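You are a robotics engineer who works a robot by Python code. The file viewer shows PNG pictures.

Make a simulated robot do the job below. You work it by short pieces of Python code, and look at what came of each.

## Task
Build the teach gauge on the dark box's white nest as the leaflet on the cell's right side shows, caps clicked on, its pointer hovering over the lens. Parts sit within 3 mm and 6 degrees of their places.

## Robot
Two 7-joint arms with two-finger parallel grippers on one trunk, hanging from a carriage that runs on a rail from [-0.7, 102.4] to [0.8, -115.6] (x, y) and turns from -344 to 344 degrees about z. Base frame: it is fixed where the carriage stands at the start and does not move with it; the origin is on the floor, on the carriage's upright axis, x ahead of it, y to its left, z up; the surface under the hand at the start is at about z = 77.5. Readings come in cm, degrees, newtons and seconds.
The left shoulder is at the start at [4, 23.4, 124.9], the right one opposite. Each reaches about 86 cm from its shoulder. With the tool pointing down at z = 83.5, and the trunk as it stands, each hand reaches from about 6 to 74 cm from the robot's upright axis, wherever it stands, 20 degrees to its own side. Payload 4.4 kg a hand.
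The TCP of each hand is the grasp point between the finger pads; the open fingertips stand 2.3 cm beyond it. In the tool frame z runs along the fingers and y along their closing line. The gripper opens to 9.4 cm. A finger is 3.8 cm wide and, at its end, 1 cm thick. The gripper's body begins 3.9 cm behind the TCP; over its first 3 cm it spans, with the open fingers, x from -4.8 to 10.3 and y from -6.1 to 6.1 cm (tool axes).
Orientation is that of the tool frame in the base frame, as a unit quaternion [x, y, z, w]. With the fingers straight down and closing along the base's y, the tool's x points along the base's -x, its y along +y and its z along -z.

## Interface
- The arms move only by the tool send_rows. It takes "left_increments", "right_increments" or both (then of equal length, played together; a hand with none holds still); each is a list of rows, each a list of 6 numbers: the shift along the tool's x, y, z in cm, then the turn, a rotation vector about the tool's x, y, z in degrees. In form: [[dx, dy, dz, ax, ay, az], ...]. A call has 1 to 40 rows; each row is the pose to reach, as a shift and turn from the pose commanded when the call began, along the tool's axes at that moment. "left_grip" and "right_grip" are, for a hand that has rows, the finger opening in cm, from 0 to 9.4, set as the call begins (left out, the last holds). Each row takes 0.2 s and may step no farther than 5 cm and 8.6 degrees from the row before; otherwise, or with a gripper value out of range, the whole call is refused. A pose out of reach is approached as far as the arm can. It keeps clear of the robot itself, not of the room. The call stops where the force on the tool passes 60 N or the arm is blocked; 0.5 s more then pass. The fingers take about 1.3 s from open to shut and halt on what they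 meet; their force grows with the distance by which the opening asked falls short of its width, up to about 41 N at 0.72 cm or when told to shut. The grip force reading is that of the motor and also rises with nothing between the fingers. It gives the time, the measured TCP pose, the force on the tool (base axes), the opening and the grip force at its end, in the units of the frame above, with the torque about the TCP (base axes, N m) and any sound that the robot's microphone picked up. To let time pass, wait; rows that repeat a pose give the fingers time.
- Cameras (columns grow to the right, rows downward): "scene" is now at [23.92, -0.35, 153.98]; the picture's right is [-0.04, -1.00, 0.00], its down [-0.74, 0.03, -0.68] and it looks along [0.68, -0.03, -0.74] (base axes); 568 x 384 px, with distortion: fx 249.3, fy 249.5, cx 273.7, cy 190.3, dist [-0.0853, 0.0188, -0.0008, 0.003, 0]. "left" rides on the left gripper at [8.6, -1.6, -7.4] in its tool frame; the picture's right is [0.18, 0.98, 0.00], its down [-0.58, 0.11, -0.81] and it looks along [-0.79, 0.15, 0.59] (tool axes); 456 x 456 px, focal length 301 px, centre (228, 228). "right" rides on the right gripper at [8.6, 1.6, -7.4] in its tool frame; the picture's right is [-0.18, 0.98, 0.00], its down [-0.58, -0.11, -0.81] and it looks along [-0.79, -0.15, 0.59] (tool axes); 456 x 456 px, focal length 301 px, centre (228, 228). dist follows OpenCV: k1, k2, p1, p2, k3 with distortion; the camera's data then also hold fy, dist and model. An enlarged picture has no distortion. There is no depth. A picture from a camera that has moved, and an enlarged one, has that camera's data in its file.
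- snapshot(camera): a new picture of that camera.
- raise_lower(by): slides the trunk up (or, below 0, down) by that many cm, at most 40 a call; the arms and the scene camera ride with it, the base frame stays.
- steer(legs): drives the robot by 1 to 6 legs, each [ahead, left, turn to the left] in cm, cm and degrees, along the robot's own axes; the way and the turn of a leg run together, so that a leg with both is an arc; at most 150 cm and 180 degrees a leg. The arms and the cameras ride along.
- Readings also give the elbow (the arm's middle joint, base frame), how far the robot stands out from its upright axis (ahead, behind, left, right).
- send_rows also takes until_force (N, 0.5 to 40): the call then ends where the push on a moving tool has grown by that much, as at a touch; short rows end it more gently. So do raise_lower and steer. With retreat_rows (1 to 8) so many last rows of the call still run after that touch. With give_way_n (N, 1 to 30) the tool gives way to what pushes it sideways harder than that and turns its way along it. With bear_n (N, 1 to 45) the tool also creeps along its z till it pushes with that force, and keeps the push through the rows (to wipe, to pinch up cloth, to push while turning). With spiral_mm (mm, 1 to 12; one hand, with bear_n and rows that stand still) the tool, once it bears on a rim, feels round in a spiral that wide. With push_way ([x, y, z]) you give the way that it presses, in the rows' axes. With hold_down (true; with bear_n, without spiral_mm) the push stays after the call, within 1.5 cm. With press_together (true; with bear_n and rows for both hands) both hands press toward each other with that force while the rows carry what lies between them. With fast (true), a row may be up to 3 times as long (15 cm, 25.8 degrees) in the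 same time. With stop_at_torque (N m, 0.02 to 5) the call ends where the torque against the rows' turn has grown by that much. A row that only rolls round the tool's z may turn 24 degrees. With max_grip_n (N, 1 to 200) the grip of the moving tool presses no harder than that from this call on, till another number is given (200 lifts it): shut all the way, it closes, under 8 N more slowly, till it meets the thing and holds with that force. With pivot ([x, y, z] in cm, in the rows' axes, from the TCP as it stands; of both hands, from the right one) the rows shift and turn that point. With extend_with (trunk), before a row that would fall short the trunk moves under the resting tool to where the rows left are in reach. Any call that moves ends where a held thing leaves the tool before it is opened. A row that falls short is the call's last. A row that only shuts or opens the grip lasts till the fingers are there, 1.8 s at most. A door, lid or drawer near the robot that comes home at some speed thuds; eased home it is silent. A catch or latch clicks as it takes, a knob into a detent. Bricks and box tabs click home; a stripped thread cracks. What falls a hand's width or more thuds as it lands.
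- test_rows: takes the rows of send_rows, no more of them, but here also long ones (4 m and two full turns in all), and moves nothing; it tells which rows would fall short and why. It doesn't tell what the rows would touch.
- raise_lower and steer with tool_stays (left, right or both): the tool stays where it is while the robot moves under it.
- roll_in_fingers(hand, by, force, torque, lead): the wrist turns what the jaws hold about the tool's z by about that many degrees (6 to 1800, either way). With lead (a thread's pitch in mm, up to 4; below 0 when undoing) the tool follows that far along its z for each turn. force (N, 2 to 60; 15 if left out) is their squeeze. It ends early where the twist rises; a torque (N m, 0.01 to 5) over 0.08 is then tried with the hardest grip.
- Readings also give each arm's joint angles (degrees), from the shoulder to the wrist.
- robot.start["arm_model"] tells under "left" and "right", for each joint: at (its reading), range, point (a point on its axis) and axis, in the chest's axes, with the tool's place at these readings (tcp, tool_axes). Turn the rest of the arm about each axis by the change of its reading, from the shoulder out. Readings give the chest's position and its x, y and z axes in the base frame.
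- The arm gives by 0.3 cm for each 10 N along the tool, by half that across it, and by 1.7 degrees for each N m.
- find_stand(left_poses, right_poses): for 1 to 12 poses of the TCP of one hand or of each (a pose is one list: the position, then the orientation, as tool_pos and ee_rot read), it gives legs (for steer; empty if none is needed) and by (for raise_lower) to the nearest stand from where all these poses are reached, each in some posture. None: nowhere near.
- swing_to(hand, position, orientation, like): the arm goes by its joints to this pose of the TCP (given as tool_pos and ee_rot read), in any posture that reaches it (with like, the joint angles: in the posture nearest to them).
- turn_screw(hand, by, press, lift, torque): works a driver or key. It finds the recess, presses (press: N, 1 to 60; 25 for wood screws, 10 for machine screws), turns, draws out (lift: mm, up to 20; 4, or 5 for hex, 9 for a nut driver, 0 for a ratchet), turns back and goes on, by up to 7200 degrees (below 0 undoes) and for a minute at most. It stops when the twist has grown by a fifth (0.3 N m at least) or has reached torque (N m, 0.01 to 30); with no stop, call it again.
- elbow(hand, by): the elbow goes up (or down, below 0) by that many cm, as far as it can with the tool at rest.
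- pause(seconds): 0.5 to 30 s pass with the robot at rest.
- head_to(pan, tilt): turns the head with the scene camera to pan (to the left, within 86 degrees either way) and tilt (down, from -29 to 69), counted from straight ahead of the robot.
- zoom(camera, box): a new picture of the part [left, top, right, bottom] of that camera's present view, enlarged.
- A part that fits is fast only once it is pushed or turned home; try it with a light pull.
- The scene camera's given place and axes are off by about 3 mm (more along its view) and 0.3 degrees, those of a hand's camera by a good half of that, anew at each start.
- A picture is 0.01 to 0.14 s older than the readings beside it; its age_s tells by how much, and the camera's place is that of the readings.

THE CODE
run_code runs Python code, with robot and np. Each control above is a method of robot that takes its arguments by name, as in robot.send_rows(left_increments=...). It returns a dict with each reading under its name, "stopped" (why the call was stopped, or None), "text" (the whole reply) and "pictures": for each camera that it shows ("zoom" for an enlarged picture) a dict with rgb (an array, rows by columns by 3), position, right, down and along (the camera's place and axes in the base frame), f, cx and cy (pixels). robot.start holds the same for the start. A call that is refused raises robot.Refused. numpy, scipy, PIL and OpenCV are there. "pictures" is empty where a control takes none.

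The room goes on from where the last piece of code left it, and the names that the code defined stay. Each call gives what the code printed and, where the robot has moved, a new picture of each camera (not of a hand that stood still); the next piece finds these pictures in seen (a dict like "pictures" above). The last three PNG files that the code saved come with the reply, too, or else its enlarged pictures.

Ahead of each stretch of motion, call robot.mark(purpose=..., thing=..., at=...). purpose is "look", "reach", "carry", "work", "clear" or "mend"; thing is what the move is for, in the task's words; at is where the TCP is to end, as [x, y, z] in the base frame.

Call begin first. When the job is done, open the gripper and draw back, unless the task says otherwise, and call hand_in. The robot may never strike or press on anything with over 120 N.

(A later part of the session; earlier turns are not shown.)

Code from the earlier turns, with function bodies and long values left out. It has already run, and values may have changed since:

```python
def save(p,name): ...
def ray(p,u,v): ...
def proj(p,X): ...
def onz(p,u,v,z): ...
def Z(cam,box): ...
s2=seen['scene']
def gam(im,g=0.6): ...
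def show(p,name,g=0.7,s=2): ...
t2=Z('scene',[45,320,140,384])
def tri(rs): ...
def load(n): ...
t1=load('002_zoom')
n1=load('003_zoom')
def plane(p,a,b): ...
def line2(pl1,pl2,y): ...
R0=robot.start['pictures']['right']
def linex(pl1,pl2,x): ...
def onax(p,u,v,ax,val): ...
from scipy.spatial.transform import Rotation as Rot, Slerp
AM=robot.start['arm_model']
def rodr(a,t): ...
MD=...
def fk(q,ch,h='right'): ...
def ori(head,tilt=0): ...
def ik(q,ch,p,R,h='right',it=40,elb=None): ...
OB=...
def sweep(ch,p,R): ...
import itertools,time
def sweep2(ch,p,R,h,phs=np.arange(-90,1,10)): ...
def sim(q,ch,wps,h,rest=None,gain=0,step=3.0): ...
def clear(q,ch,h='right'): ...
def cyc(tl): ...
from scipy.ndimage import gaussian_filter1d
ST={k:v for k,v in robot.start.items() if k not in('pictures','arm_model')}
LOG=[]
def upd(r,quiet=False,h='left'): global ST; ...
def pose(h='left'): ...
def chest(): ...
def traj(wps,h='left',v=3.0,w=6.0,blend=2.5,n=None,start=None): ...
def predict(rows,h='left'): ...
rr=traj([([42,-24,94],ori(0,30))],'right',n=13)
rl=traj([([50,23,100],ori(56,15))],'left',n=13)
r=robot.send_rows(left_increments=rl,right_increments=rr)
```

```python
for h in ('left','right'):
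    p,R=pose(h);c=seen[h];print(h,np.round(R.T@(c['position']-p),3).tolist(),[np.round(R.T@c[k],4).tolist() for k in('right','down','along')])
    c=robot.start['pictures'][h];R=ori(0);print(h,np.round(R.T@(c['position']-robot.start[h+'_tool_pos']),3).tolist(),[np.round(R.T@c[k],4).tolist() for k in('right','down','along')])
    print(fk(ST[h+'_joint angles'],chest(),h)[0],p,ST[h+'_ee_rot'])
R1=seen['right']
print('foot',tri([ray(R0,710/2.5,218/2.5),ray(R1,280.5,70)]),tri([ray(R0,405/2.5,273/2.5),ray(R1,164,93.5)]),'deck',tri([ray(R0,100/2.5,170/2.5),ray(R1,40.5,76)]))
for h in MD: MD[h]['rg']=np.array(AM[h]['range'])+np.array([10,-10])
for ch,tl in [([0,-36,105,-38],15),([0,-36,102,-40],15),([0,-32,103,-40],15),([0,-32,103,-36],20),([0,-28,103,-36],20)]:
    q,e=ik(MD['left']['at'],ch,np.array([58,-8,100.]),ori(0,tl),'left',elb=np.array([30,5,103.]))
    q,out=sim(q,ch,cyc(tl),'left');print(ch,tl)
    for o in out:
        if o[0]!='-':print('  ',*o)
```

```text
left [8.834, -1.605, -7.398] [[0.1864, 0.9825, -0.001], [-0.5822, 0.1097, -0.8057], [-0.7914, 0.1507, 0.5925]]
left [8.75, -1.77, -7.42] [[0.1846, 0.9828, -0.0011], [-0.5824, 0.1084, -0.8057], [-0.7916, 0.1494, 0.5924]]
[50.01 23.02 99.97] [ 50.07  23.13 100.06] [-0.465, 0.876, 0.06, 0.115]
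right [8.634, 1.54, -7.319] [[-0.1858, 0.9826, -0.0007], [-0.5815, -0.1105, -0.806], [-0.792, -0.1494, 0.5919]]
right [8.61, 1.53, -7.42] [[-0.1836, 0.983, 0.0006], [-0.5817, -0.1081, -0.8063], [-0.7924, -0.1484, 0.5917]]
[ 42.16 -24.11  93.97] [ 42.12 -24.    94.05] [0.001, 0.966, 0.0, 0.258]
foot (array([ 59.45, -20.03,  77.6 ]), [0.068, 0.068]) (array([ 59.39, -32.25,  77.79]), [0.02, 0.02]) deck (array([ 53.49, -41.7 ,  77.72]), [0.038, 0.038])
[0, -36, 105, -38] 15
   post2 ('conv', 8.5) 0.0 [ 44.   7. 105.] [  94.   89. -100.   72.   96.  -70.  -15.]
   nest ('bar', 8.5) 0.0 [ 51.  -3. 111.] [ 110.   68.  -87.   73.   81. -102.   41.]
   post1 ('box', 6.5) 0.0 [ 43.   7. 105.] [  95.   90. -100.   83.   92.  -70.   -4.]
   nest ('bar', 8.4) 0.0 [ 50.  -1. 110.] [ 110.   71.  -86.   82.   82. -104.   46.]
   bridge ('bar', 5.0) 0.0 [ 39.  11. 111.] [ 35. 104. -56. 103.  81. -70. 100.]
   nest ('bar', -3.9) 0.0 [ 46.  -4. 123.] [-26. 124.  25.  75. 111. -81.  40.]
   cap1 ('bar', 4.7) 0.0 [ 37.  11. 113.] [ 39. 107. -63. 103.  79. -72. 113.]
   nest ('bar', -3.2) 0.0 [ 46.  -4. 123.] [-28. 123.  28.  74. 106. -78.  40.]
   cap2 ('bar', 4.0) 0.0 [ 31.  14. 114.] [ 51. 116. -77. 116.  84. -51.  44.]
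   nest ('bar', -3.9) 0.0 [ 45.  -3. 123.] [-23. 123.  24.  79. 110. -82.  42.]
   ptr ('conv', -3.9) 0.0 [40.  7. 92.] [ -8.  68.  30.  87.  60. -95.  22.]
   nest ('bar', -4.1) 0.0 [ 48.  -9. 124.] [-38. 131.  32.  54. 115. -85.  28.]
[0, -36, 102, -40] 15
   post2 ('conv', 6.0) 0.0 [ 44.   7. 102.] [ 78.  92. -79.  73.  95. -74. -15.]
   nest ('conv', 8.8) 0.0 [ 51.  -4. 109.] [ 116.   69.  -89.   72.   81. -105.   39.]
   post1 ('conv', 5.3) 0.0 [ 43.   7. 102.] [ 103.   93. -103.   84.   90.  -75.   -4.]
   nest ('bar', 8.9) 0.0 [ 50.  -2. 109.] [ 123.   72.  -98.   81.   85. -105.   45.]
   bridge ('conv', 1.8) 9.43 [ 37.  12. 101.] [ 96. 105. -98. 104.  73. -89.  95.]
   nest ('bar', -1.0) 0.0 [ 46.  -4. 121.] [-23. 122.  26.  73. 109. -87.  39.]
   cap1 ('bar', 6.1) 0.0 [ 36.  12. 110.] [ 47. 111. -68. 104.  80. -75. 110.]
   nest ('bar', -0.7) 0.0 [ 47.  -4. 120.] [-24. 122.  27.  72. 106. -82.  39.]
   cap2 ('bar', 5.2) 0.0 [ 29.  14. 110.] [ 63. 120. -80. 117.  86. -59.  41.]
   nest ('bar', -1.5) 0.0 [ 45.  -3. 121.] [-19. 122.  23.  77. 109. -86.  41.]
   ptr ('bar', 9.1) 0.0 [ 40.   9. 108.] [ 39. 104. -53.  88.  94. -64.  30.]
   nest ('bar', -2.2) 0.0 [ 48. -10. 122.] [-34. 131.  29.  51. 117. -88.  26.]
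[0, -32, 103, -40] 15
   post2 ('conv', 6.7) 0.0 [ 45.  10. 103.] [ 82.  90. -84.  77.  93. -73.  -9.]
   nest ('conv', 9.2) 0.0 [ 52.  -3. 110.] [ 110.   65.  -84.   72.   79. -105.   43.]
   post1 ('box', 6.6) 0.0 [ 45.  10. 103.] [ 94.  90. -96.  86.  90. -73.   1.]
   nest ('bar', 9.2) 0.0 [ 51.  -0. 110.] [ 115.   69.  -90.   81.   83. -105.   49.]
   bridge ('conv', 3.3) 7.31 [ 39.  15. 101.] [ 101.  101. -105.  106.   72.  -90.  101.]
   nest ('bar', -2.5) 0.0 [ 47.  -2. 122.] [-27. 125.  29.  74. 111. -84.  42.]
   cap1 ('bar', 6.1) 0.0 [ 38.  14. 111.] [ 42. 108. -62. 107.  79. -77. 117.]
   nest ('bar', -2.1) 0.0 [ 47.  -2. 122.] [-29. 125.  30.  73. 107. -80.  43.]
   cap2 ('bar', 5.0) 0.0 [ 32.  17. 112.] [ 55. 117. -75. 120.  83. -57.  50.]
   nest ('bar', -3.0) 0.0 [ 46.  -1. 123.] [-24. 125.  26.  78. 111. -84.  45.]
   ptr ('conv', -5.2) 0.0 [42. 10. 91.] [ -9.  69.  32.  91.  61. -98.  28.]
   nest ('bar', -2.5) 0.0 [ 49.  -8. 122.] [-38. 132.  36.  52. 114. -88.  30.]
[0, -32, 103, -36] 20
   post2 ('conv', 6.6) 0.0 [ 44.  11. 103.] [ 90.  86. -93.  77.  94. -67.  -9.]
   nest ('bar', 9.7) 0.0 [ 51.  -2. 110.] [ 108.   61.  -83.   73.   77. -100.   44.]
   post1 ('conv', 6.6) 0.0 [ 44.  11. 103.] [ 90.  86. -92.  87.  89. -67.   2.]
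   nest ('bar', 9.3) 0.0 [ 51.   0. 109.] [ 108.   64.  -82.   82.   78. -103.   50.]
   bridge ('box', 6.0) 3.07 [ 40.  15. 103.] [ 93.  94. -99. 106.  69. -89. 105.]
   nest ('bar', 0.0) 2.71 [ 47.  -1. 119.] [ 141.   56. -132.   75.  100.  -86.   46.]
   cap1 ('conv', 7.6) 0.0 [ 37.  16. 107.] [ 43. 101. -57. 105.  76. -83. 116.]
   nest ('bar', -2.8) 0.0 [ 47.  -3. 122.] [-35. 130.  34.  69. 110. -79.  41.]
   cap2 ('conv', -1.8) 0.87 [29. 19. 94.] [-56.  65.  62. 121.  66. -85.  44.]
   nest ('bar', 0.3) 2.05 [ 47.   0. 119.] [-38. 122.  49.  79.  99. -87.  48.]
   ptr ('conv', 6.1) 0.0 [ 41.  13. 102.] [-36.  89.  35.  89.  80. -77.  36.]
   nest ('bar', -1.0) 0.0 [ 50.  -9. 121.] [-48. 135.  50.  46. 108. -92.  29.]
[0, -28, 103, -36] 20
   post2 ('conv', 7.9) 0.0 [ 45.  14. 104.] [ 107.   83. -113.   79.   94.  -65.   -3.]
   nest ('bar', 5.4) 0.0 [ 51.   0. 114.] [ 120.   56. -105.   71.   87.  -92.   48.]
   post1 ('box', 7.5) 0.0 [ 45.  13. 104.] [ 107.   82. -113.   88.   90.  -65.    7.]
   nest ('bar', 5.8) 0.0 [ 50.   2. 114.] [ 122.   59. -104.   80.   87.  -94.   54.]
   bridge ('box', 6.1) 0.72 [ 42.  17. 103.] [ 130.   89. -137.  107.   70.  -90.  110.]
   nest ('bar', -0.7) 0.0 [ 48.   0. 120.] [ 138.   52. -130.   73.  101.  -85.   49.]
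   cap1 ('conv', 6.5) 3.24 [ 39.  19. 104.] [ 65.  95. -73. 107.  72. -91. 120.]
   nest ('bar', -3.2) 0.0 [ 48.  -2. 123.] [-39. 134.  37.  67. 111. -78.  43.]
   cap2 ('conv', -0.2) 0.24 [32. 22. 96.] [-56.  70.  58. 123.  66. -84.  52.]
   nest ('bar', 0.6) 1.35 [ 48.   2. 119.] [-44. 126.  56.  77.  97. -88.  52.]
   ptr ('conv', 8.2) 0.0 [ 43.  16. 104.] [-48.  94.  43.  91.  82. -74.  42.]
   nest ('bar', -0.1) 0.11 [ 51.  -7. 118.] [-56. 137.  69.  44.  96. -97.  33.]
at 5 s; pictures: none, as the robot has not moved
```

```python
def cyc(tl):
    w=[]
    for nm,p,hd,t,d,dh in [('post2',[78.5,-4,86],15,tl,[78.8,-22,108],0),('post1',[76,-9,86],15,tl,[75.5,-22,108],0),('bridge',[66.5,-3,84],55,tl,[77,-22,111],0),('cap1',[64.7,2,84],70,20,[78.8,-22,111],0),('cap2',[60,-1.5,84],40,tl,[75.5,-22,111],0),('bush',[69.5,-8.5,84],0,15,[82,-22,111],0),('ptr',[74,-2.5,86],0,20,[82,-22,114.5],0)]:
        w+=[('-',[max(p[0],68),-8,105],ori(hd/2,t)),(nm,p,ori(hd,t)),('-',[max(p[0],68),-8,105],ori(hd/2,t)),('nest',d,ori(dh,t))]
    return w
for ch,tl in [([0,-33,105,-30],20),([0,-39,105,-30],18),([0,-39,107,-26],20)]:
    q,e=ik(MD['left']['at'],ch,np.array([58,-8,100.]),ori(0,tl),'left',elb=np.array([30,5,103.]))
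    q,out=sim(q,ch,cyc(tl),'left');print(ch,tl)
    for o in out:
        if o[0]!='-':print('  ',*o)
```

```text
[0, -33, 105, -30] 20
   post2 ('bar', 3.3) 0.0 [ 45.   8. 110.] [ 118.   70. -137.   77.   88.  -60.   53.]
   nest ('bar', -0.4) 0.0 [ 47.  -2. 120.] [ 129.   50. -127.   69.  101.  -79.   43.]
   post1 ('box', 3.0) 0.0 [ 45.   7. 111.] [ 119.   69. -137.   85.   84.  -62.   63.]
   nest ('bar', -0.4) 0.0 [ 46.   0. 120.] [ 132.   53. -127.   79.   98.  -80.   49.]
   bridge ('box', 5.5) 0.0 [ 40.  14. 107.] [ 124.   83. -137.  102.   72.  -81.  107.]
   nest ('bar', -0.3) 0.0 [ 47.  -1. 120.] [ 129.   51. -120.   71.   97.  -85.   45.]
   cap1 ('bar', 6.4) 0.0 [ 37.  16. 105.] [ 127.   89. -137.  101.   70.  -88.  114.]
   nest ('bar', -0.1) 0.0 [ 48.  -3. 120.] [ 127.   49. -118.   66.   97.  -85.   42.]
   cap2 ('conv', 4.8) 0.0 [ 33.  18. 101.] [ 131.   99. -136.  117.   62.  -88.   92.]
   nest ('bar', -0.4) 0.0 [ 46.  -0. 120.] [ 130.   53. -120.   76.   97.  -86.   47.]
   bush ('box', 4.9) 0.0 [ 41.  12. 108.] [ 120.   79. -134.   98.   82.  -65.   50.]
   nest ('bar', 0.0) 0.0 [ 49.  -8. 119.] [ 122.   42. -120.   47.  104.  -88.   31.]
   ptr ('bar', 6.7) 0.0 [ 40.  13. 107.] [ 122.   81. -134.   88.   83.  -62.   39.]
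   nest ('bar', -1.5) 0.0 [ 48.  -8. 121.] [ 125.   41. -120.   48.  102.  -86.   32.]
[0, -39, 105, -30] 18
   post2 ('box', 7.5) 0.0 [ 43.   4. 107.] [ 109.   76. -122.   71.   87.  -65.   42.]
   nest ('bar', 3.3) 0.0 [ 47.  -4. 116.] [ 123.   58. -113.   68.   93.  -87.   38.]
   post1 ('box', 2.9) 0.0 [ 43.   5. 108.] [ 111.   76. -123.   82.   82.  -67.   53.]
   nest ('bar', 3.3) 0.0 [ 46.  -2. 116.] [ 126.   62. -113.   78.   92.  -89.   43.]
   bridge ('box', 5.7) 0.0 [ 36.  10. 104.] [ 120.   90. -129.   98.   70.  -83.   96.]
   nest ('bar', 1.7) 0.0 [ 46.  -4. 117.] [ 127.   58. -113.   71.   93.  -91.   39.]
   cap1 ('conv', 6.3) 0.0 [ 34.  12. 103.] [ 125.   96. -130.   97.   67.  -89.  104.]
   nest ('bar', 1.8) 0.0 [ 47.  -5. 118.] [ 126.   56. -114.   67.   93.  -88.   37.]
   cap2 ('conv', 2.4) 0.0 [29. 14. 99.] [ 128.  106. -128.  112.   63.  -89.   79.]
   nest ('bar', 1.3) 0.0 [ 46.  -3. 118.] [ 129.   60. -115.   75.   94.  -91.   42.]
   bush ('box', 4.8) 0.0 [ 38.   9. 106.] [ 119.   86. -130.   95.   81.  -68.   41.]
   nest ('bar', 1.2) 0.0 [ 49. -10. 118.] [ 122.   48. -115.   49.   99.  -90.   27.]
   ptr ('bar', 8.1) 0.0 [ 38.   9. 106.] [ 120.   87. -128.   84.   83.  -64.   29.]
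   nest ('bar', -0.2) 0.0 [ 48. -10. 120.] [ 126.   48. -115.   50.   97.  -89.   28.]
[0, -39, 107, -26] 20
   post2 ('bar', 2.4) 0.0 [ 43.   3. 112.] [ 113.   66. -137.   69.   94.  -54.   44.]
   nest ('bar', -1.7) 0.0 [ 45.  -5. 121.] [ 127.   50. -128.   68.  102.  -75.   38.]
   post1 ('box', 2.8) 0.0 [ 43.   3. 112.] [ 115.   67. -137.   80.   87.  -56.   55.]
   nest ('bar', -1.5) 0.0 [ 44.  -2. 121.] [ 130.   54. -128.   78.   99.  -77.   44.]
   bridge ('bar', 5.1) 0.0 [ 37.  10. 109.] [ 120.   81. -137.   96.   72.  -75.  100.]
   nest ('bar', -1.3) 0.0 [ 45.  -4. 121.] [ 127.   52. -120.   71.   97.  -82.   40.]
   cap1 ('bar', 5.5) 0.0 [ 35.  12. 108.] [ 122.   86. -137.   95.   71.  -80.  108.]
   nest ('bar', -1.0) 0.0 [ 46.  -5. 121.] [ 124.   50. -118.   65.   98.  -82.   37.]
   cap2 ('bar', 5.9) 0.0 [ 30.  14. 104.] [ 127.   97. -136.  111.   63.  -81.   85.]
   nest ('bar', -1.4) 0.0 [ 44.  -2. 121.] [ 128.   54. -120.   75.   97.  -83.   42.]
   bush ('box', 4.8) 0.0 [ 39.   8. 110.] [ 116.   77. -134.   92.   85.  -60.   42.]
   nest ('bar', -0.9) 0.0 [ 48. -11. 120.] [ 120.   42. -119.   46.  105.  -86.   26.]
   ptr ('bar', 5.6) 0.0 [ 39.   8. 110.] [ 116.   78. -132.   81.   88.  -57.   30.]
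   nest ('bar', -2.4) 0.0 [ 47. -10. 122.] [ 123.   42. -120.   47.  103.  -84.   27.]
at 5 s; pictures: none, as the robot has not moved
```

```python
robot.mark(purpose='reach',thing='stand in front of the tray and the nest',at=[54,-27,100])
r=robot.steer(legs=[[5.0,-15.5,-36]]);upd(r);print(r['robot x, y, heading'],r['chest position'],r['right_tool_pos'],r['stands out'])
```

```text
t=7.6 left p=[51.27 19.29 99.88] hd=51.3 tilt=14.7 roll=-0.2 F=[-0.6, 0.1, 0.0] M=[-0.02, -0.01, -0.02] w=9.41 g=0.1 elb=[32.45, 44.35, 112.43] q=[61.6, 44.6, -68.8, 111.4, 58.1, -103.5, 114.1] stop=stopped in leg 1: the robot was blocked (left hand on something outside, ahead, 1.05 m up); the commanded pose is now the measured one
    ['stops so far: 1', 'stopped in leg 1: the robot was blocked (left hand on something outside, ahead, 1.05 m up); the commanded pose is now the measured one']
[0.02, -1.37, -3.1] [-0.11, -1.45, 124.94] [40.65, -27.9, 94.08] [56.2, 9.4, 55.3, 58.6]
at 8 s; pictures: scene, right, left
```

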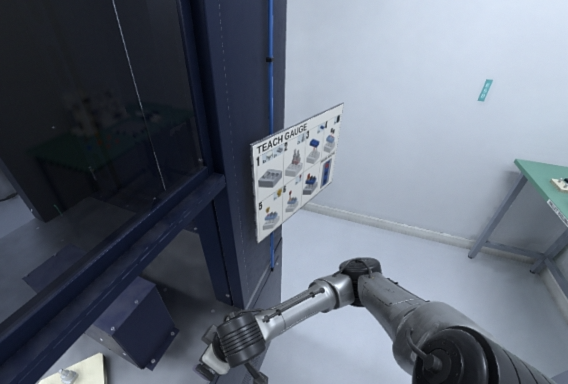

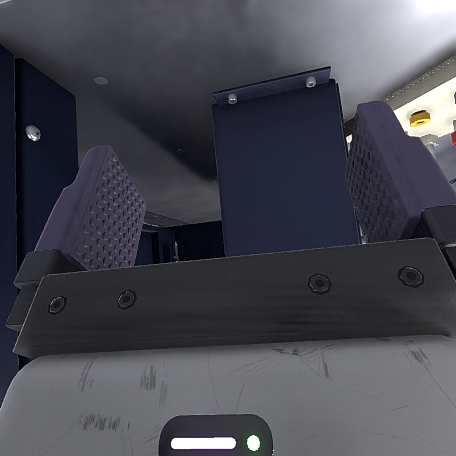

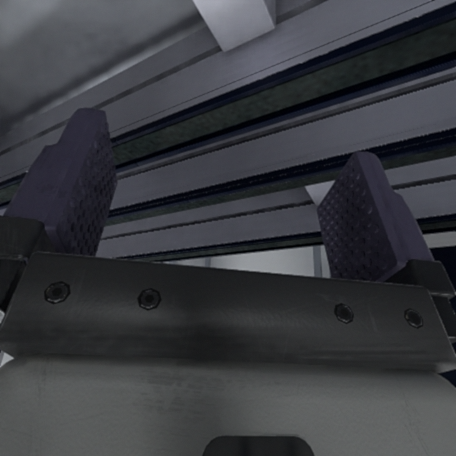

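```python
s3=seen['scene'];R2=seen['right']
robot.mark(purpose='look',thing='what the left hand bumped, and the tray',at=list(pose()[0]))
r=robot.head_to(pan=8,tilt=58);upd(r,True)
s4=robot.snapshot(camera='scene')['pictures']['scene'];show(s4,'a.png',0.6,3)
print(proj(s4,[[47,5.5,85],[47,5.5,105],[47,5.5,125]]),s4['position'])
c=proj(s4,[47,5.5,105])[0]
z1=Z('scene',[c[0]-90,c[1]-80,c[0]+90,c[1]+60]);show(z1,'b.png',0.6,2)
```

```text
[[255.09 243.16]
 [249.08 210.66]
 [237.77 147.81]] [ 22.82  -1.82 152.63]
at 9 s; pictures: scene, a.png, b.png
```

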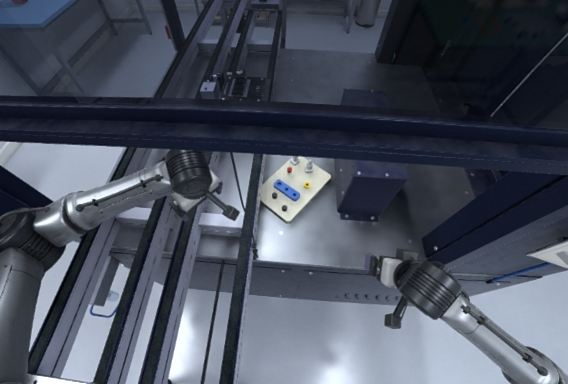

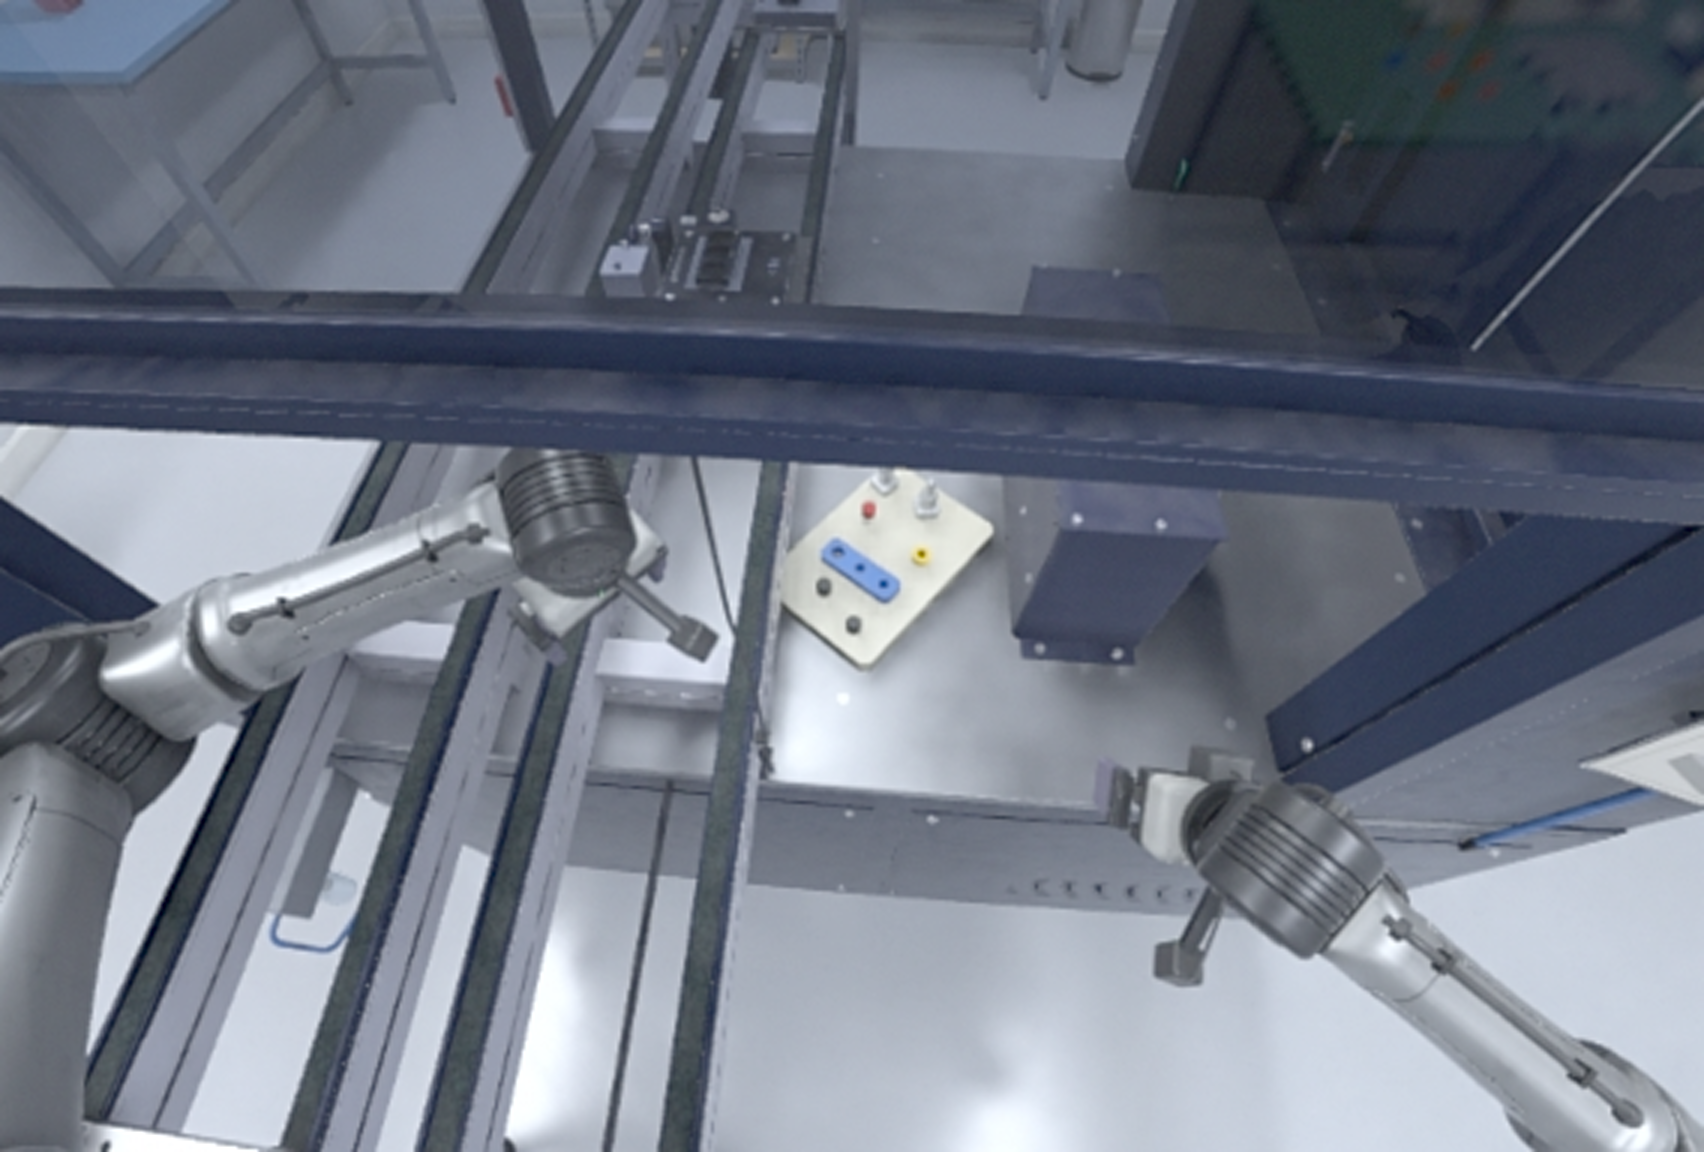

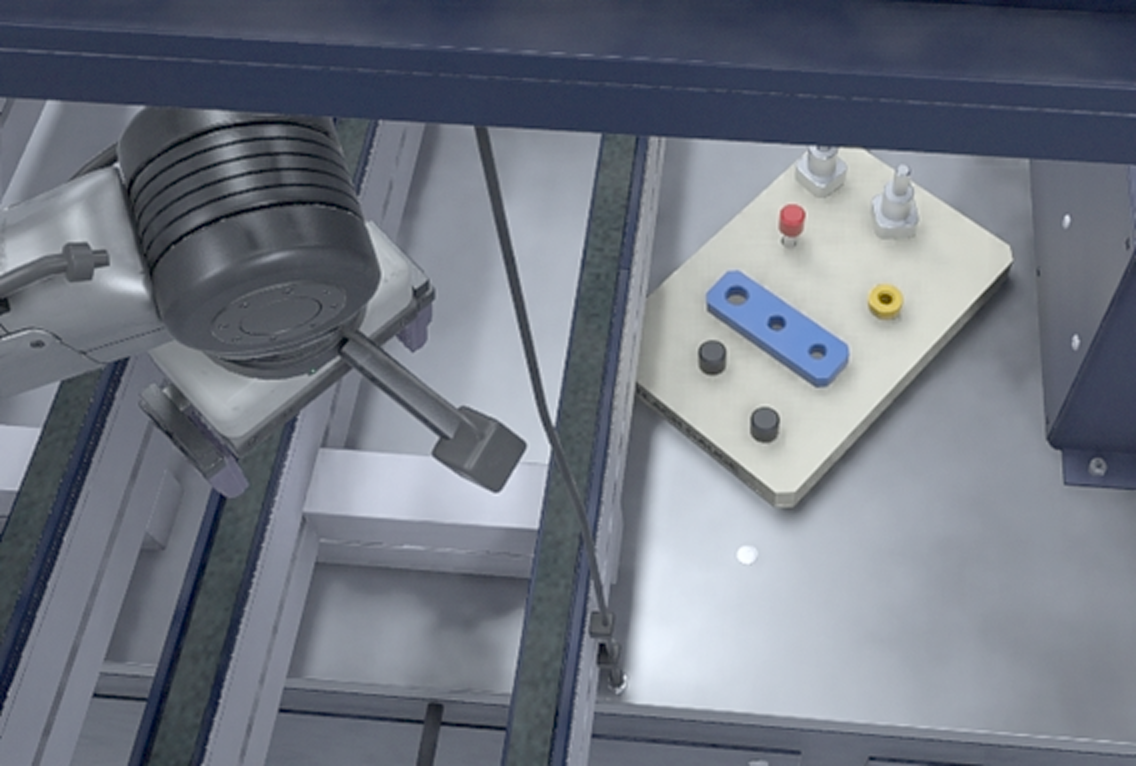

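```python
def linez(pl1,pl2,z): return np.linalg.solve(np.array([pl1[0],pl2[0],[0,0,1]]),[pl1[1],pl2[1],z])
print('box corner foot',onz(R0,737/2.5,283/2.5,77.8),onz(R1,289,85,77.8),onz(R2,339,82,77.8))
print('box right foot',onz(R0,413/2.5,323/2.5,77.8))
print('box top corner',onax(t1,508,108,0,61.5),onax(s4,1062/3,530/3,0,61.5),onax(s4,1222/3,540/3,0,61.5))
print('cable',onz(z1,617/2,682/2,77.6),onz(z1,481/2,127/2,124),tri([ray(z1,546/2,420/2),ray(t1,70,305)]))
c=proj(s4,[69,-4,82])[0]
t4=Z('scene',[c[0]-52,c[1]-35,c[0]+52,c[1]+35]);show(t4,'a.png',1,2.5)
zr=Z('right',[340,60,456,176]);show(zr,'b.png',1,2)
```

```text
box corner foot [ 62.32 -18.98  77.8 ] [ 62.01 -19.2   77.8 ] [ 62.39 -18.87  77.8 ]
box right foot [ 61.71 -32.78  77.8 ]
box top corner [ 61.5  -19.09 100.25] [ 61.5  -19.48 100.12] [ 61.5  -33.38 100.32]
cable [45.48  5.25 77.6 ] [ 46.85   6.57 124.  ] (array([ 45.62,   6.22, 108.76]), [0.114, 0.114])
at 9 s; pictures: a.png, b.png
```

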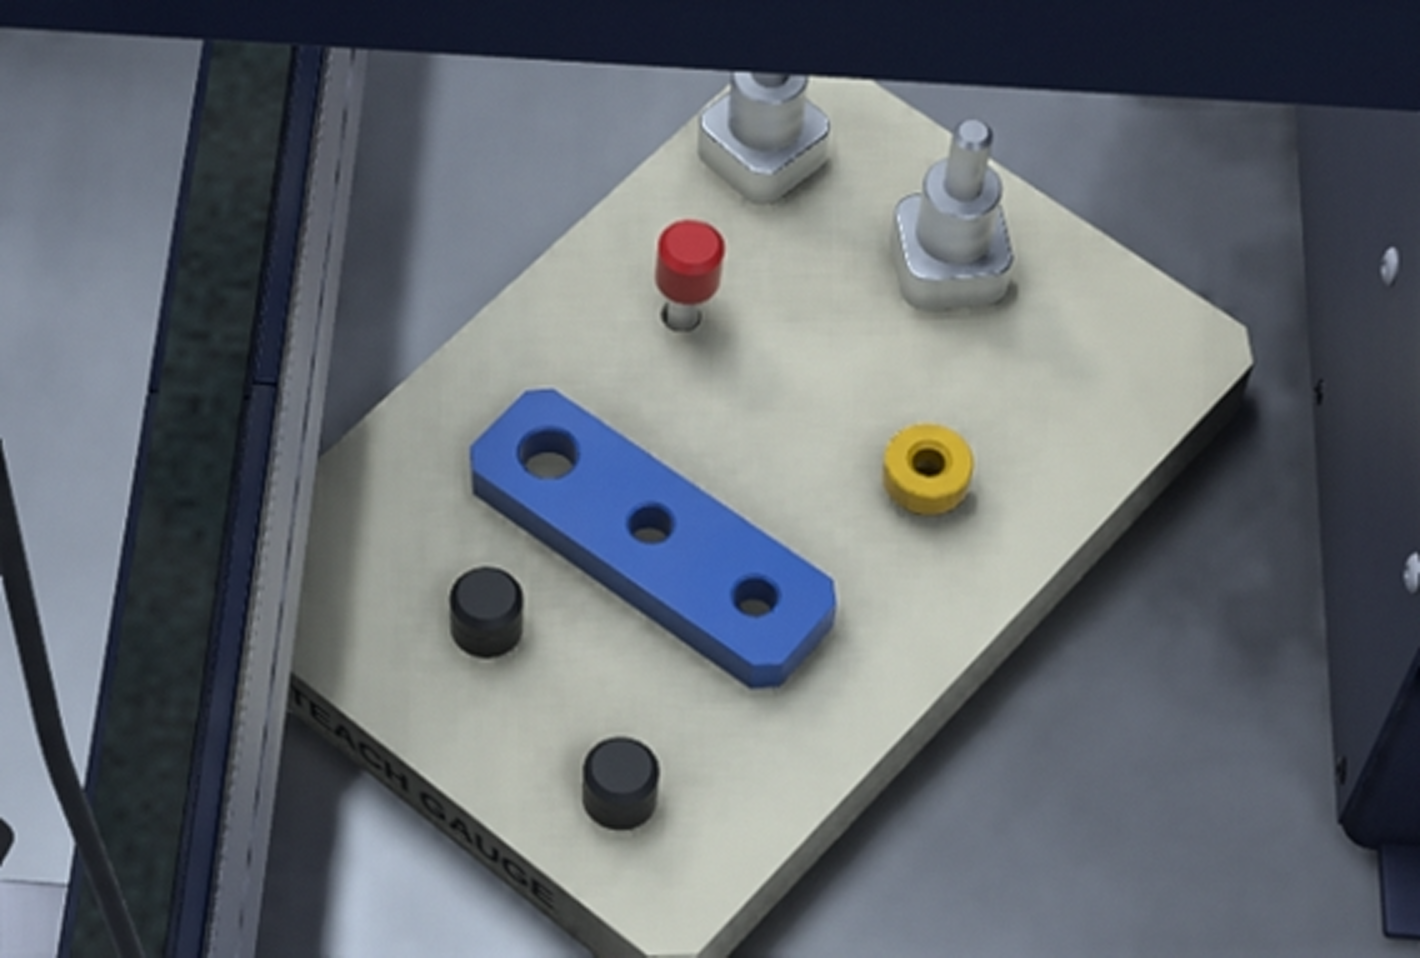

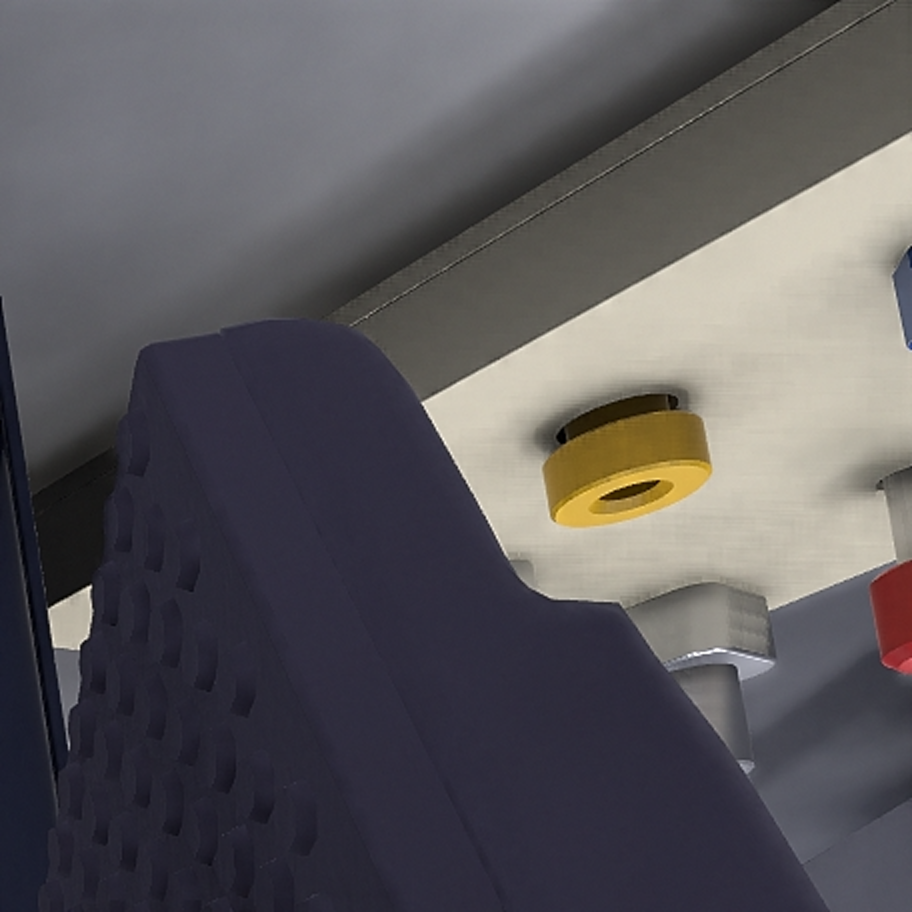

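```python
print('bush top',tri([ray(zr,315,246.5),ray(t4,927/2.5,459/2.5)]))
for nm,uv,z in [('cap1',(486,598),81.8),('cap2',(620,770),81.8),('h1',(548,452),81.3),('h2',(650,523),81.3),('h3',(755,597),81.3),('bush',(927,459),81.4),('ptr',(690,244),83.4),('post1',(972,133),86),('post2 base',(764,125),81.6),('rail',(325,400),89)]:print(nm,onz(t4,uv[0]/2.5,uv[1]/2.5,z))
print('lens',onz(n1,262,188,103))
OB['box']=([61.5,-33,70],[97,-18.7,100.6]);OB['cable']=([45,4.8,70],[47.3,7.3,126]);OB['deck']=([44.3,-60,0],[140,60,78])
def cyc(tl):
    w=[]
    for nm,p,hd,t,d,dh in [('post1',[77,-9,85],0,tl,[79.5,-22,107],-15),('post2',[80,-4,85],-30,tl,[76.2,-22,107],10),('bridge',[67.5,-3,83],55,tl,[78,-22,110],0),('cap1',[65.5,2,83],60,20,[79.5,-22,110],0),('cap2',[61,-1.5,83],20,tl,[76.2,-22,110],0),('bush',[70.5,-8.8,83],-20,tl,[82.8,-22,110],-10),('ptr',[75,-2.5,85],-10,20,[82.8,-22,113.5],-10)]:
        w+=[('-',[max(p[0],68),-8,105],ori(hd/2,t)),(nm,p,ori(hd,t)),('-',[max(p[0],68),-8,105],ori(hd/2,t)),('nest',d,ori(dh,t))]
    return w
res=[];t0=time.time()
for y0,zs,hd,tl,ez in itertools.product((8,15,22),(106,112,118),(30,42),(10,20),(90,110)):
    ch=[0,y0,zs,hd]
    q,e=ik(ST['right_joint angles'],ch,np.array([66,-8,100.]),ori(0,tl),'right',elb=np.array([35,-25,ez]))
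    q,out=sim(q,ch,cyc(tl),'right',step=4)
    w=min(out,key=lambda o:o[1][1]);res.append((w[1][1]-3*max(o[2] for o in out),ch,tl,ez,w[0],w[1],max(o[2] for o in out),out))
res.sort(key=lambda x:-x[0]);print(time.time()-t0)
for x in res[:14]:print(x[:7])
for x in res[:2]:
    for o in x[7]:
        if o[0]!='-':print('  ',*o)
```

```text
bush top (array([70.37, -8.93, 81.16]), [0.503, 0.503])
cap1 [65.35  1.41 81.8 ]
cap2 [60.88 -2.14 81.8 ]
h1 [70.07  0.22 81.3 ]
h2 [68.17 -2.47 81.3 ]
h3 [66.23 -5.16 81.3 ]
bush [70.59 -9.32 81.4 ]
ptr [75.33 -3.   83.4 ]
post1 [77.42 -9.85 86.  ]
post2 base [80.84 -4.82 81.6 ]
rail [65.97  5.16 89.  ]
lens [ 83.21 -22.71 103.  ]
15.464043378829956
(np.float64(1.8), [0, 22, 112, 42], 10, 110, 'bush', ('box', 1.8), np.float64(0.0))
(np.float64(1.6), [0, 22, 112, 42], 10, 90, 'post1', ('box', 1.6), np.float64(0.0))
(np.float64(1.3), [0, 22, 112, 42], 20, 110, 'post1', ('box', 1.3), np.float64(0.0))
(np.float64(0.4), [0, 22, 106, 42], 20, 110, 'post1', ('box', 0.4), np.float64(0.0))
(np.float64(0.4), [0, 22, 112, 42], 20, 90, 'post1', ('box', 0.4), np.float64(0.0))
(np.float64(0.2), [0, 15, 106, 30], 20, 110, 'nest', ('bar', 0.2), np.float64(0.0))
(np.float64(0.2), [0, 15, 112, 42], 20, 110, 'post1', ('box', 0.2), np.float64(0.0))
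(np.float64(0.2), [0, 15, 118, 30], 20, 90, 'post1', ('box', 0.2), np.float64(0.0))
(np.float64(0.1), [0, 15, 112, 42], 10, 90, 'bush', ('box', 0.1), np.float64(0.0))
(np.float64(0.1), [0, 15, 112, 42], 10, 110, 'bush', ('box', 0.1), np.float64(0.0))
(np.float64(0.1), [0, 15, 112, 42], 20, 90, 'post1', ('box', 0.1), np.float64(0.0))
(np.float64(0.1), [0, 15, 118, 42], 20, 90, 'nest', ('bar', 0.1), np.float64(0.0))
(np.float64(0.1), [0, 15, 118, 42], 20, 110, 'nest', ('bar', 0.1), np.float64(0.0))
(np.float64(0.1), [0, 22, 118, 42], 20, 110, 'nest', ('bar', 0.1), np.float64(0.0))
   post1 ('box', 2.0) 0.0 [ 45. -20. 111.] [  88.   92. -107.   77.   90.  -63.   28.]
   nest ('bar', 6.3) 0.0 [ 46. -19. 113.] [107.  90. -82.  52.  72. -99.  15.]
   post2 ('box', 5.1) 0.0 [ 49. -15. 110.] [  84.   83. -102.   71.   86.  -68.   62.]
   nest ('bar', 6.2) 0.0 [ 43. -22. 112.] [ 107.   97.  -82.   62.   77. -101.   -6.]
   bridge ('box', 3.4) 0.0 [ 41. -23. 110.] [  98.  100. -117.   98.   88.  -61.  -15.]
   nest ('bar', 5.3) 0.0 [ 45. -19. 113.] [ 109.   91.  -78.   54.   70. -105.    1.]
   cap1 ('box', 5.7) 0.0 [ 40. -24. 109.] [ 101.  102. -121.  106.   87.  -51.  -14.]
   nest ('bar', 5.4) 0.0 [ 44. -21. 113.] [109.  94. -79.  59.  72. -94.   3.]
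   cap2 ('conv', 6.9) 0.0 [ 37. -25. 110.] [  96.  107. -117.  115.   73.  -64.   35.]
   nest ('bar', 4.8) 0.0 [ 43. -21. 113.] [  99.   95.  -70.   61.   73. -105.    4.]
   bush ('box', 1.8) 0.0 [ 41. -23. 111.] [  85.   99. -107.   92.   81.  -62.   59.]
   nest ('bar', 3.5) 0.0 [ 50. -13. 116.] [ 107.   78.  -70.   30.   59. -101.   -1.]
   ptr ('box', 5.0) 0.0 [ 45. -20. 111.] [ 78.  93. -98.  93.  71. -59.  60.]
   nest ('bar', 4.6) 0.0 [ 48. -16. 115.] [102.  84. -62.  44.  58. -98.   5.]
   post1 ('box', 1.6) 0.0 [ 45. -20. 110.] [ 120.   93. -137.   77.   88.  -65.   27.]
   nest ('bar', 6.4) 0.0 [ 46. -19. 113.] [ 136.   90. -112.   52.   71.  -99.   15.]
   post2 ('bar', 6.0) 0.0 [ 49. -14. 113.] [ 109.   81. -133.   71.   92.  -63.   62.]
   nest ('bar', 6.8) 0.0 [ 43. -21. 110.] [ 136.   97. -104.   62.   70. -105.   -7.]
   bridge ('box', 3.3) 0.0 [ 40. -23. 108.] [ 113.  103. -129.   98.   85.  -65.  -15.]
   nest ('bar', 5.3) 0.0 [ 45. -19. 113.] [ 114.   91.  -82.   54.   70. -105.    1.]
   cap1 ('box', 5.7) 0.0 [ 40. -24. 109.] [ 106.  103. -126.  106.   86.  -53.  -14.]
   nest ('bar', 5.6) 0.0 [ 44. -21. 112.] [114.  94. -83.  59.  71. -95.   3.]
   cap2 ('conv', 6.9) 0.0 [ 37. -25. 109.] [ 102.  107. -121.  115.   72.  -66.   35.]
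   nest ('bar', 4.8) 0.0 [ 43. -21. 113.] [  99.   95.  -70.   61.   73. -105.    4.]
   bush ('box', 1.8) 0.0 [ 41. -23. 111.] [  85.   99. -107.   92.   81.  -62.   59.]
   nest ('bar', 3.5) 0.0 [ 50. -13. 116.] [ 107.   78.  -70.   30.   59. -101.   -1.]
   ptr ('box', 5.0) 0.0 [ 45. -20. 111.] [ 78.  93. -98.  93.  71. -59.  60.]
   nest ('bar', 4.6) 0.0 [ 48. -16. 115.] [102.  84. -62.  44.  58. -98.   5.]
at 9 s; pictures: none, as the robot has not moved
```

```python
res=[];t0=time.time()
for y0,zs,hd,tl in itertools.product((19,24,29),(108,111,114),(42,52,62),(8,15)):
    ch=[0,y0,zs,hd]
    q,e=ik([90,95,-100,90,85,-65,30],ch,np.array([66,-8,100.]),ori(0,tl),'right',elb=np.array([38,-25,110]))
    q,out=sim(q,ch,cyc(tl),'right',step=4)
    w=min(out,key=lambda o:o[1][1]);res.append((w[1][1]-3*max(o[2] for o in out),ch,tl,0,w[0],w[1],max(o[2] for o in out),out))
res.sort(key=lambda x:-x[0]);print(time.time()-t0)
for x in res[:14]:print(x[:7])
p0,Rr0=pose('right')
def row(p,R): return np.r_[(np.array(p)-p0)@Rr0,Rot.from_matrix(Rr0.T@R).as_rotvec(degrees=True)].tolist()
rows=[row([20,-10,80],ori(0,-30)),row([0,-2,84],ori(0,-90))]+[row([0,-2,z],ori(0,-90)) for z in (90,95,100,104,108,112,116,120)]
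print(robot.test_rows(right_increments=rows)['text'])
```

```text
13.187310457229614
(np.float64(2.4), [0, 24, 114, 42], 15, 0, 'nest', ('bar', 2.4), np.float64(0.0))
(np.float64(2.2), [0, 24, 114, 52], 15, 0, 'post1', ('box', 2.2), np.float64(0.0))
(np.float64(2.0), [0, 24, 111, 52], 15, 0, 'post1', ('box', 2.0), np.float64(0.0))
(np.float64(1.9), [0, 24, 111, 42], 15, 0, 'post1', ('box', 1.9), np.float64(0.0))
(np.float64(1.7), [0, 24, 108, 52], 15, 0, 'post1', ('box', 1.7), np.float64(0.0))
(np.float64(1.6), [0, 19, 114, 42], 15, 0, 'bush', ('box', 1.6), np.float64(0.0))
(np.float64(1.4), [0, 24, 114, 52], 8, 0, 'nest', ('cable', 1.4), np.float64(0.0))
(np.float64(1.2), [0, 19, 111, 52], 8, 0, 'bush', ('box', 1.2), np.float64(0.0))
(np.float64(1.2), [0, 19, 114, 52], 15, 0, 'post1', ('box', 1.2), np.float64(0.0))
(np.float64(1.2), [0, 24, 108, 42], 15, 0, 'post1', ('box', 1.2), np.float64(0.0))
(np.float64(1.1), [0, 19, 114, 42], 8, 0, 'bush', ('box', 1.1), np.float64(0.0))
(np.float64(1.1), [0, 19, 114, 52], 8, 0, 'bush', ('box', 1.1), np.float64(0.0))
(np.float64(1.0), [0, 19, 108, 52], 8, 0, 'post1', ('box', 1.0), np.float64(0.0))
(np.float64(0.9), [0, 19, 111, 52], 15, 0, 'post1', ('box', 0.9), np.float64(0.0))
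right hand would fall short: row 5, 6, 7, 8, 9, 10 (row 5: the arm would meet the robot's body; short by 3.0 cm and 0.0 degrees; the last pose is in reach with the trunk moved by 25.0 cm; with extend_with the robot looks for a place from which the rows are in reach)
at 9 s; pictures: scene
```

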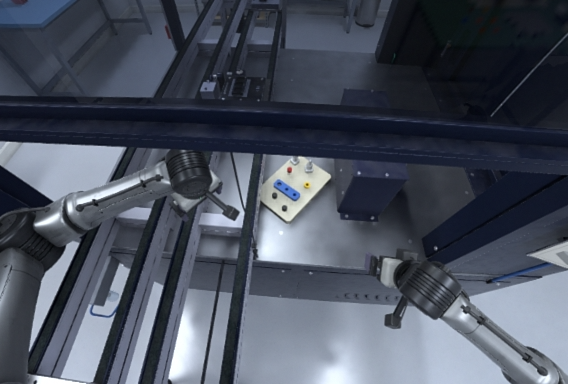

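```python
for xx in (-7,-3):
    rows=[row([20,-10,80],ori(0,-30)),row([xx,-2,84],ori(0,-90))]+[row([xx,-2,z],ori(0,-90)) for z in (90,92,94,95,96,97,98,99,100)]
    print(robot.test_rows(right_increments=rows)['text'])
robot.mark(purpose='look',thing='conveyor under the robot and the room at its left',at=list(pose()[0]))
r=robot.head_to(pan=70,tilt=62);upd(r,True)
s5=robot.snapshot(camera='scene')['pictures']['scene'];show(s5,'a.png',0.7,3);print(s5['position'])
```

```text
right hand would fall short: row 9, 10, 11 (row 9: the arm would meet the robot's body; short by 1.0 cm and 0.0 degrees; the last pose is in reach with the trunk moved by 5.0 cm; with extend_with the robot looks for a place from which the rows are in reach)
right hand would fall short: row 9, 10, 11 (row 9: the arm would meet the robot's body; short by 0.9 cm and 0.0 degrees; the last pose is in reach with the trunk moved by 5.0 cm; with extend_with the robot looks for a place from which the rows are in reach)
[ 18.5    3.53 152.16]
at 11 s; pictures: scene, a.png
```

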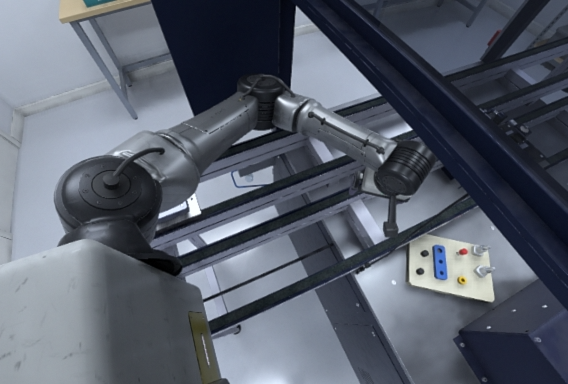

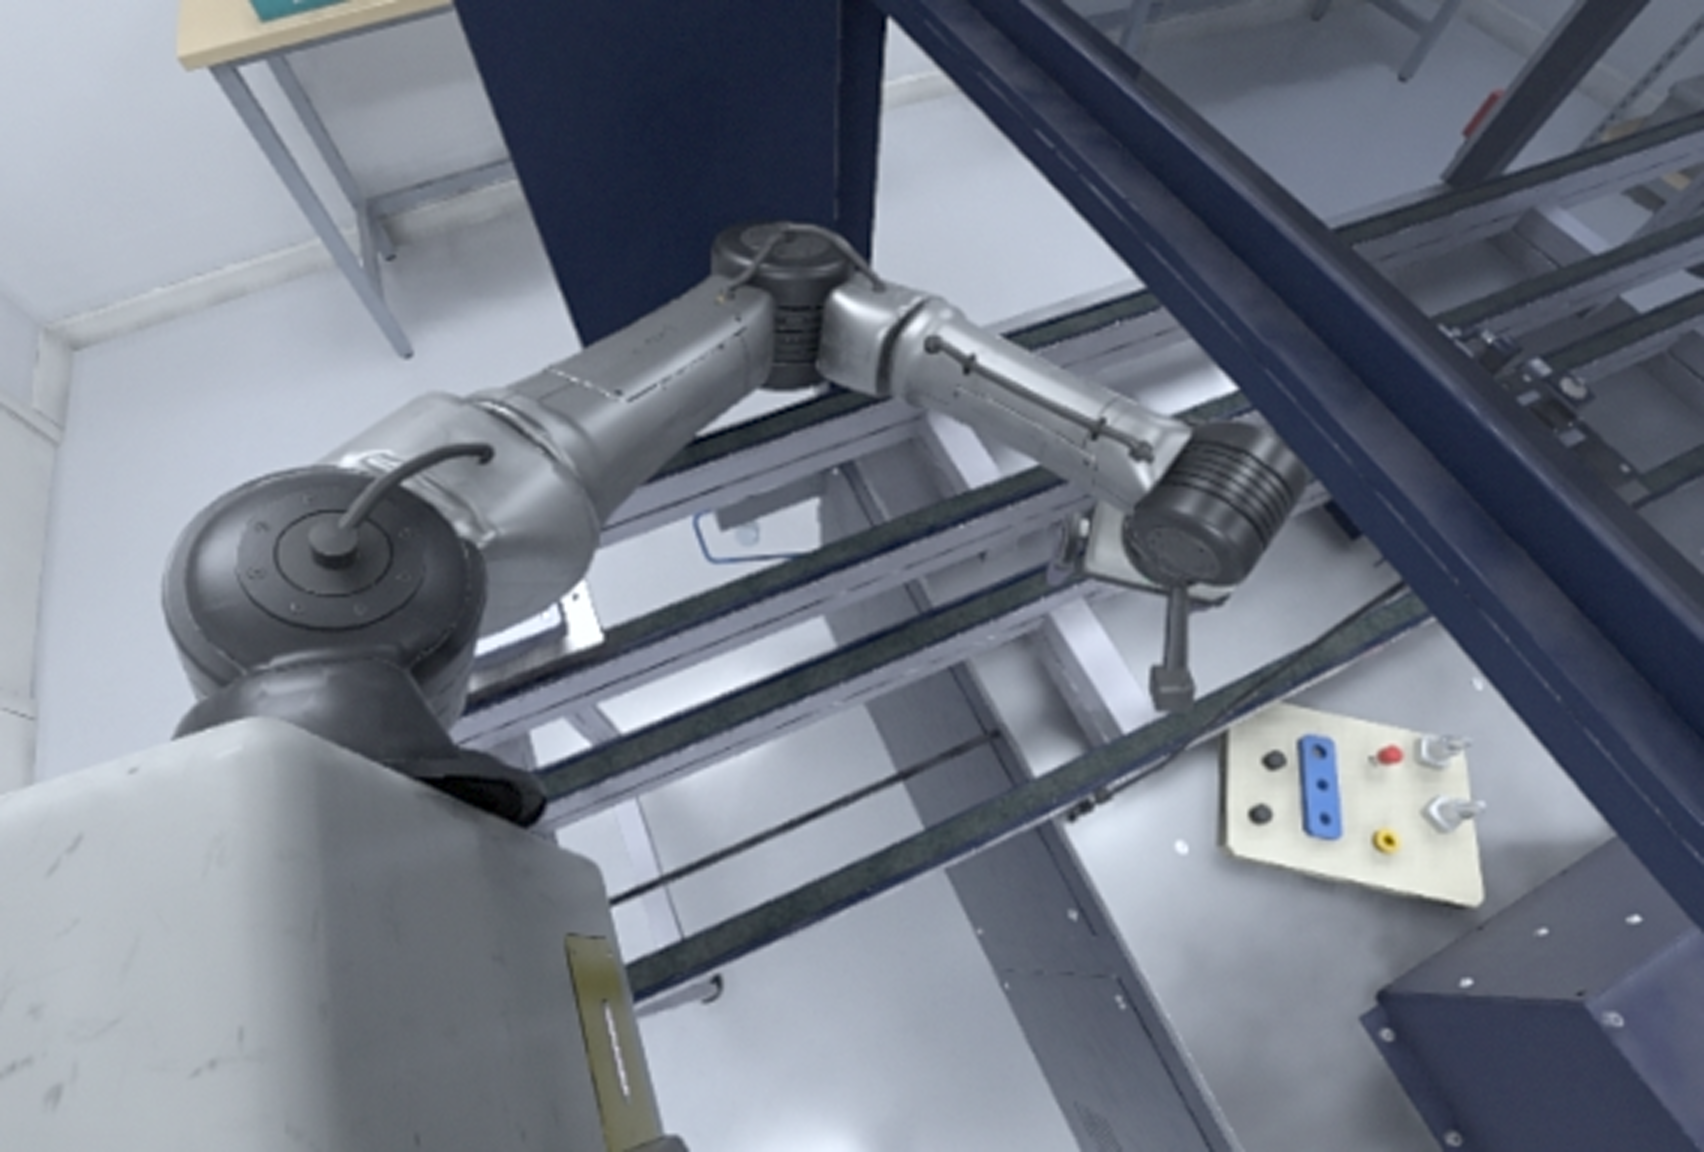

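```python
d5=Z('scene',[160,70,310,170]);show(d5,'a.png',0.5,2)
L3=robot.snapshot(camera='left')['pictures']['left'];show(L3,'b.png',0.4,2.5)
p5=Z('scene',[135,180,230,244]);show(p5,'c.png',0.8,2)
t5=Z('scene',[400,228,505,305])
print(onz(s5,583/3,350/3,79),onz(s5,603/3,640/3,91),onz(s5,760/3,390/3,79),onz(s5,700/3,425/3,79),onz(s5,700/3,445/3,89))
```

```text
[17.82 82.87 79.  ] [10.77 34.77 91.  ] [37.13 66.54 79.  ] [28.22 64.22 79.  ] [26.03 53.37 89.  ]
at 11 s; pictures: a.png, b.png, c.png
```

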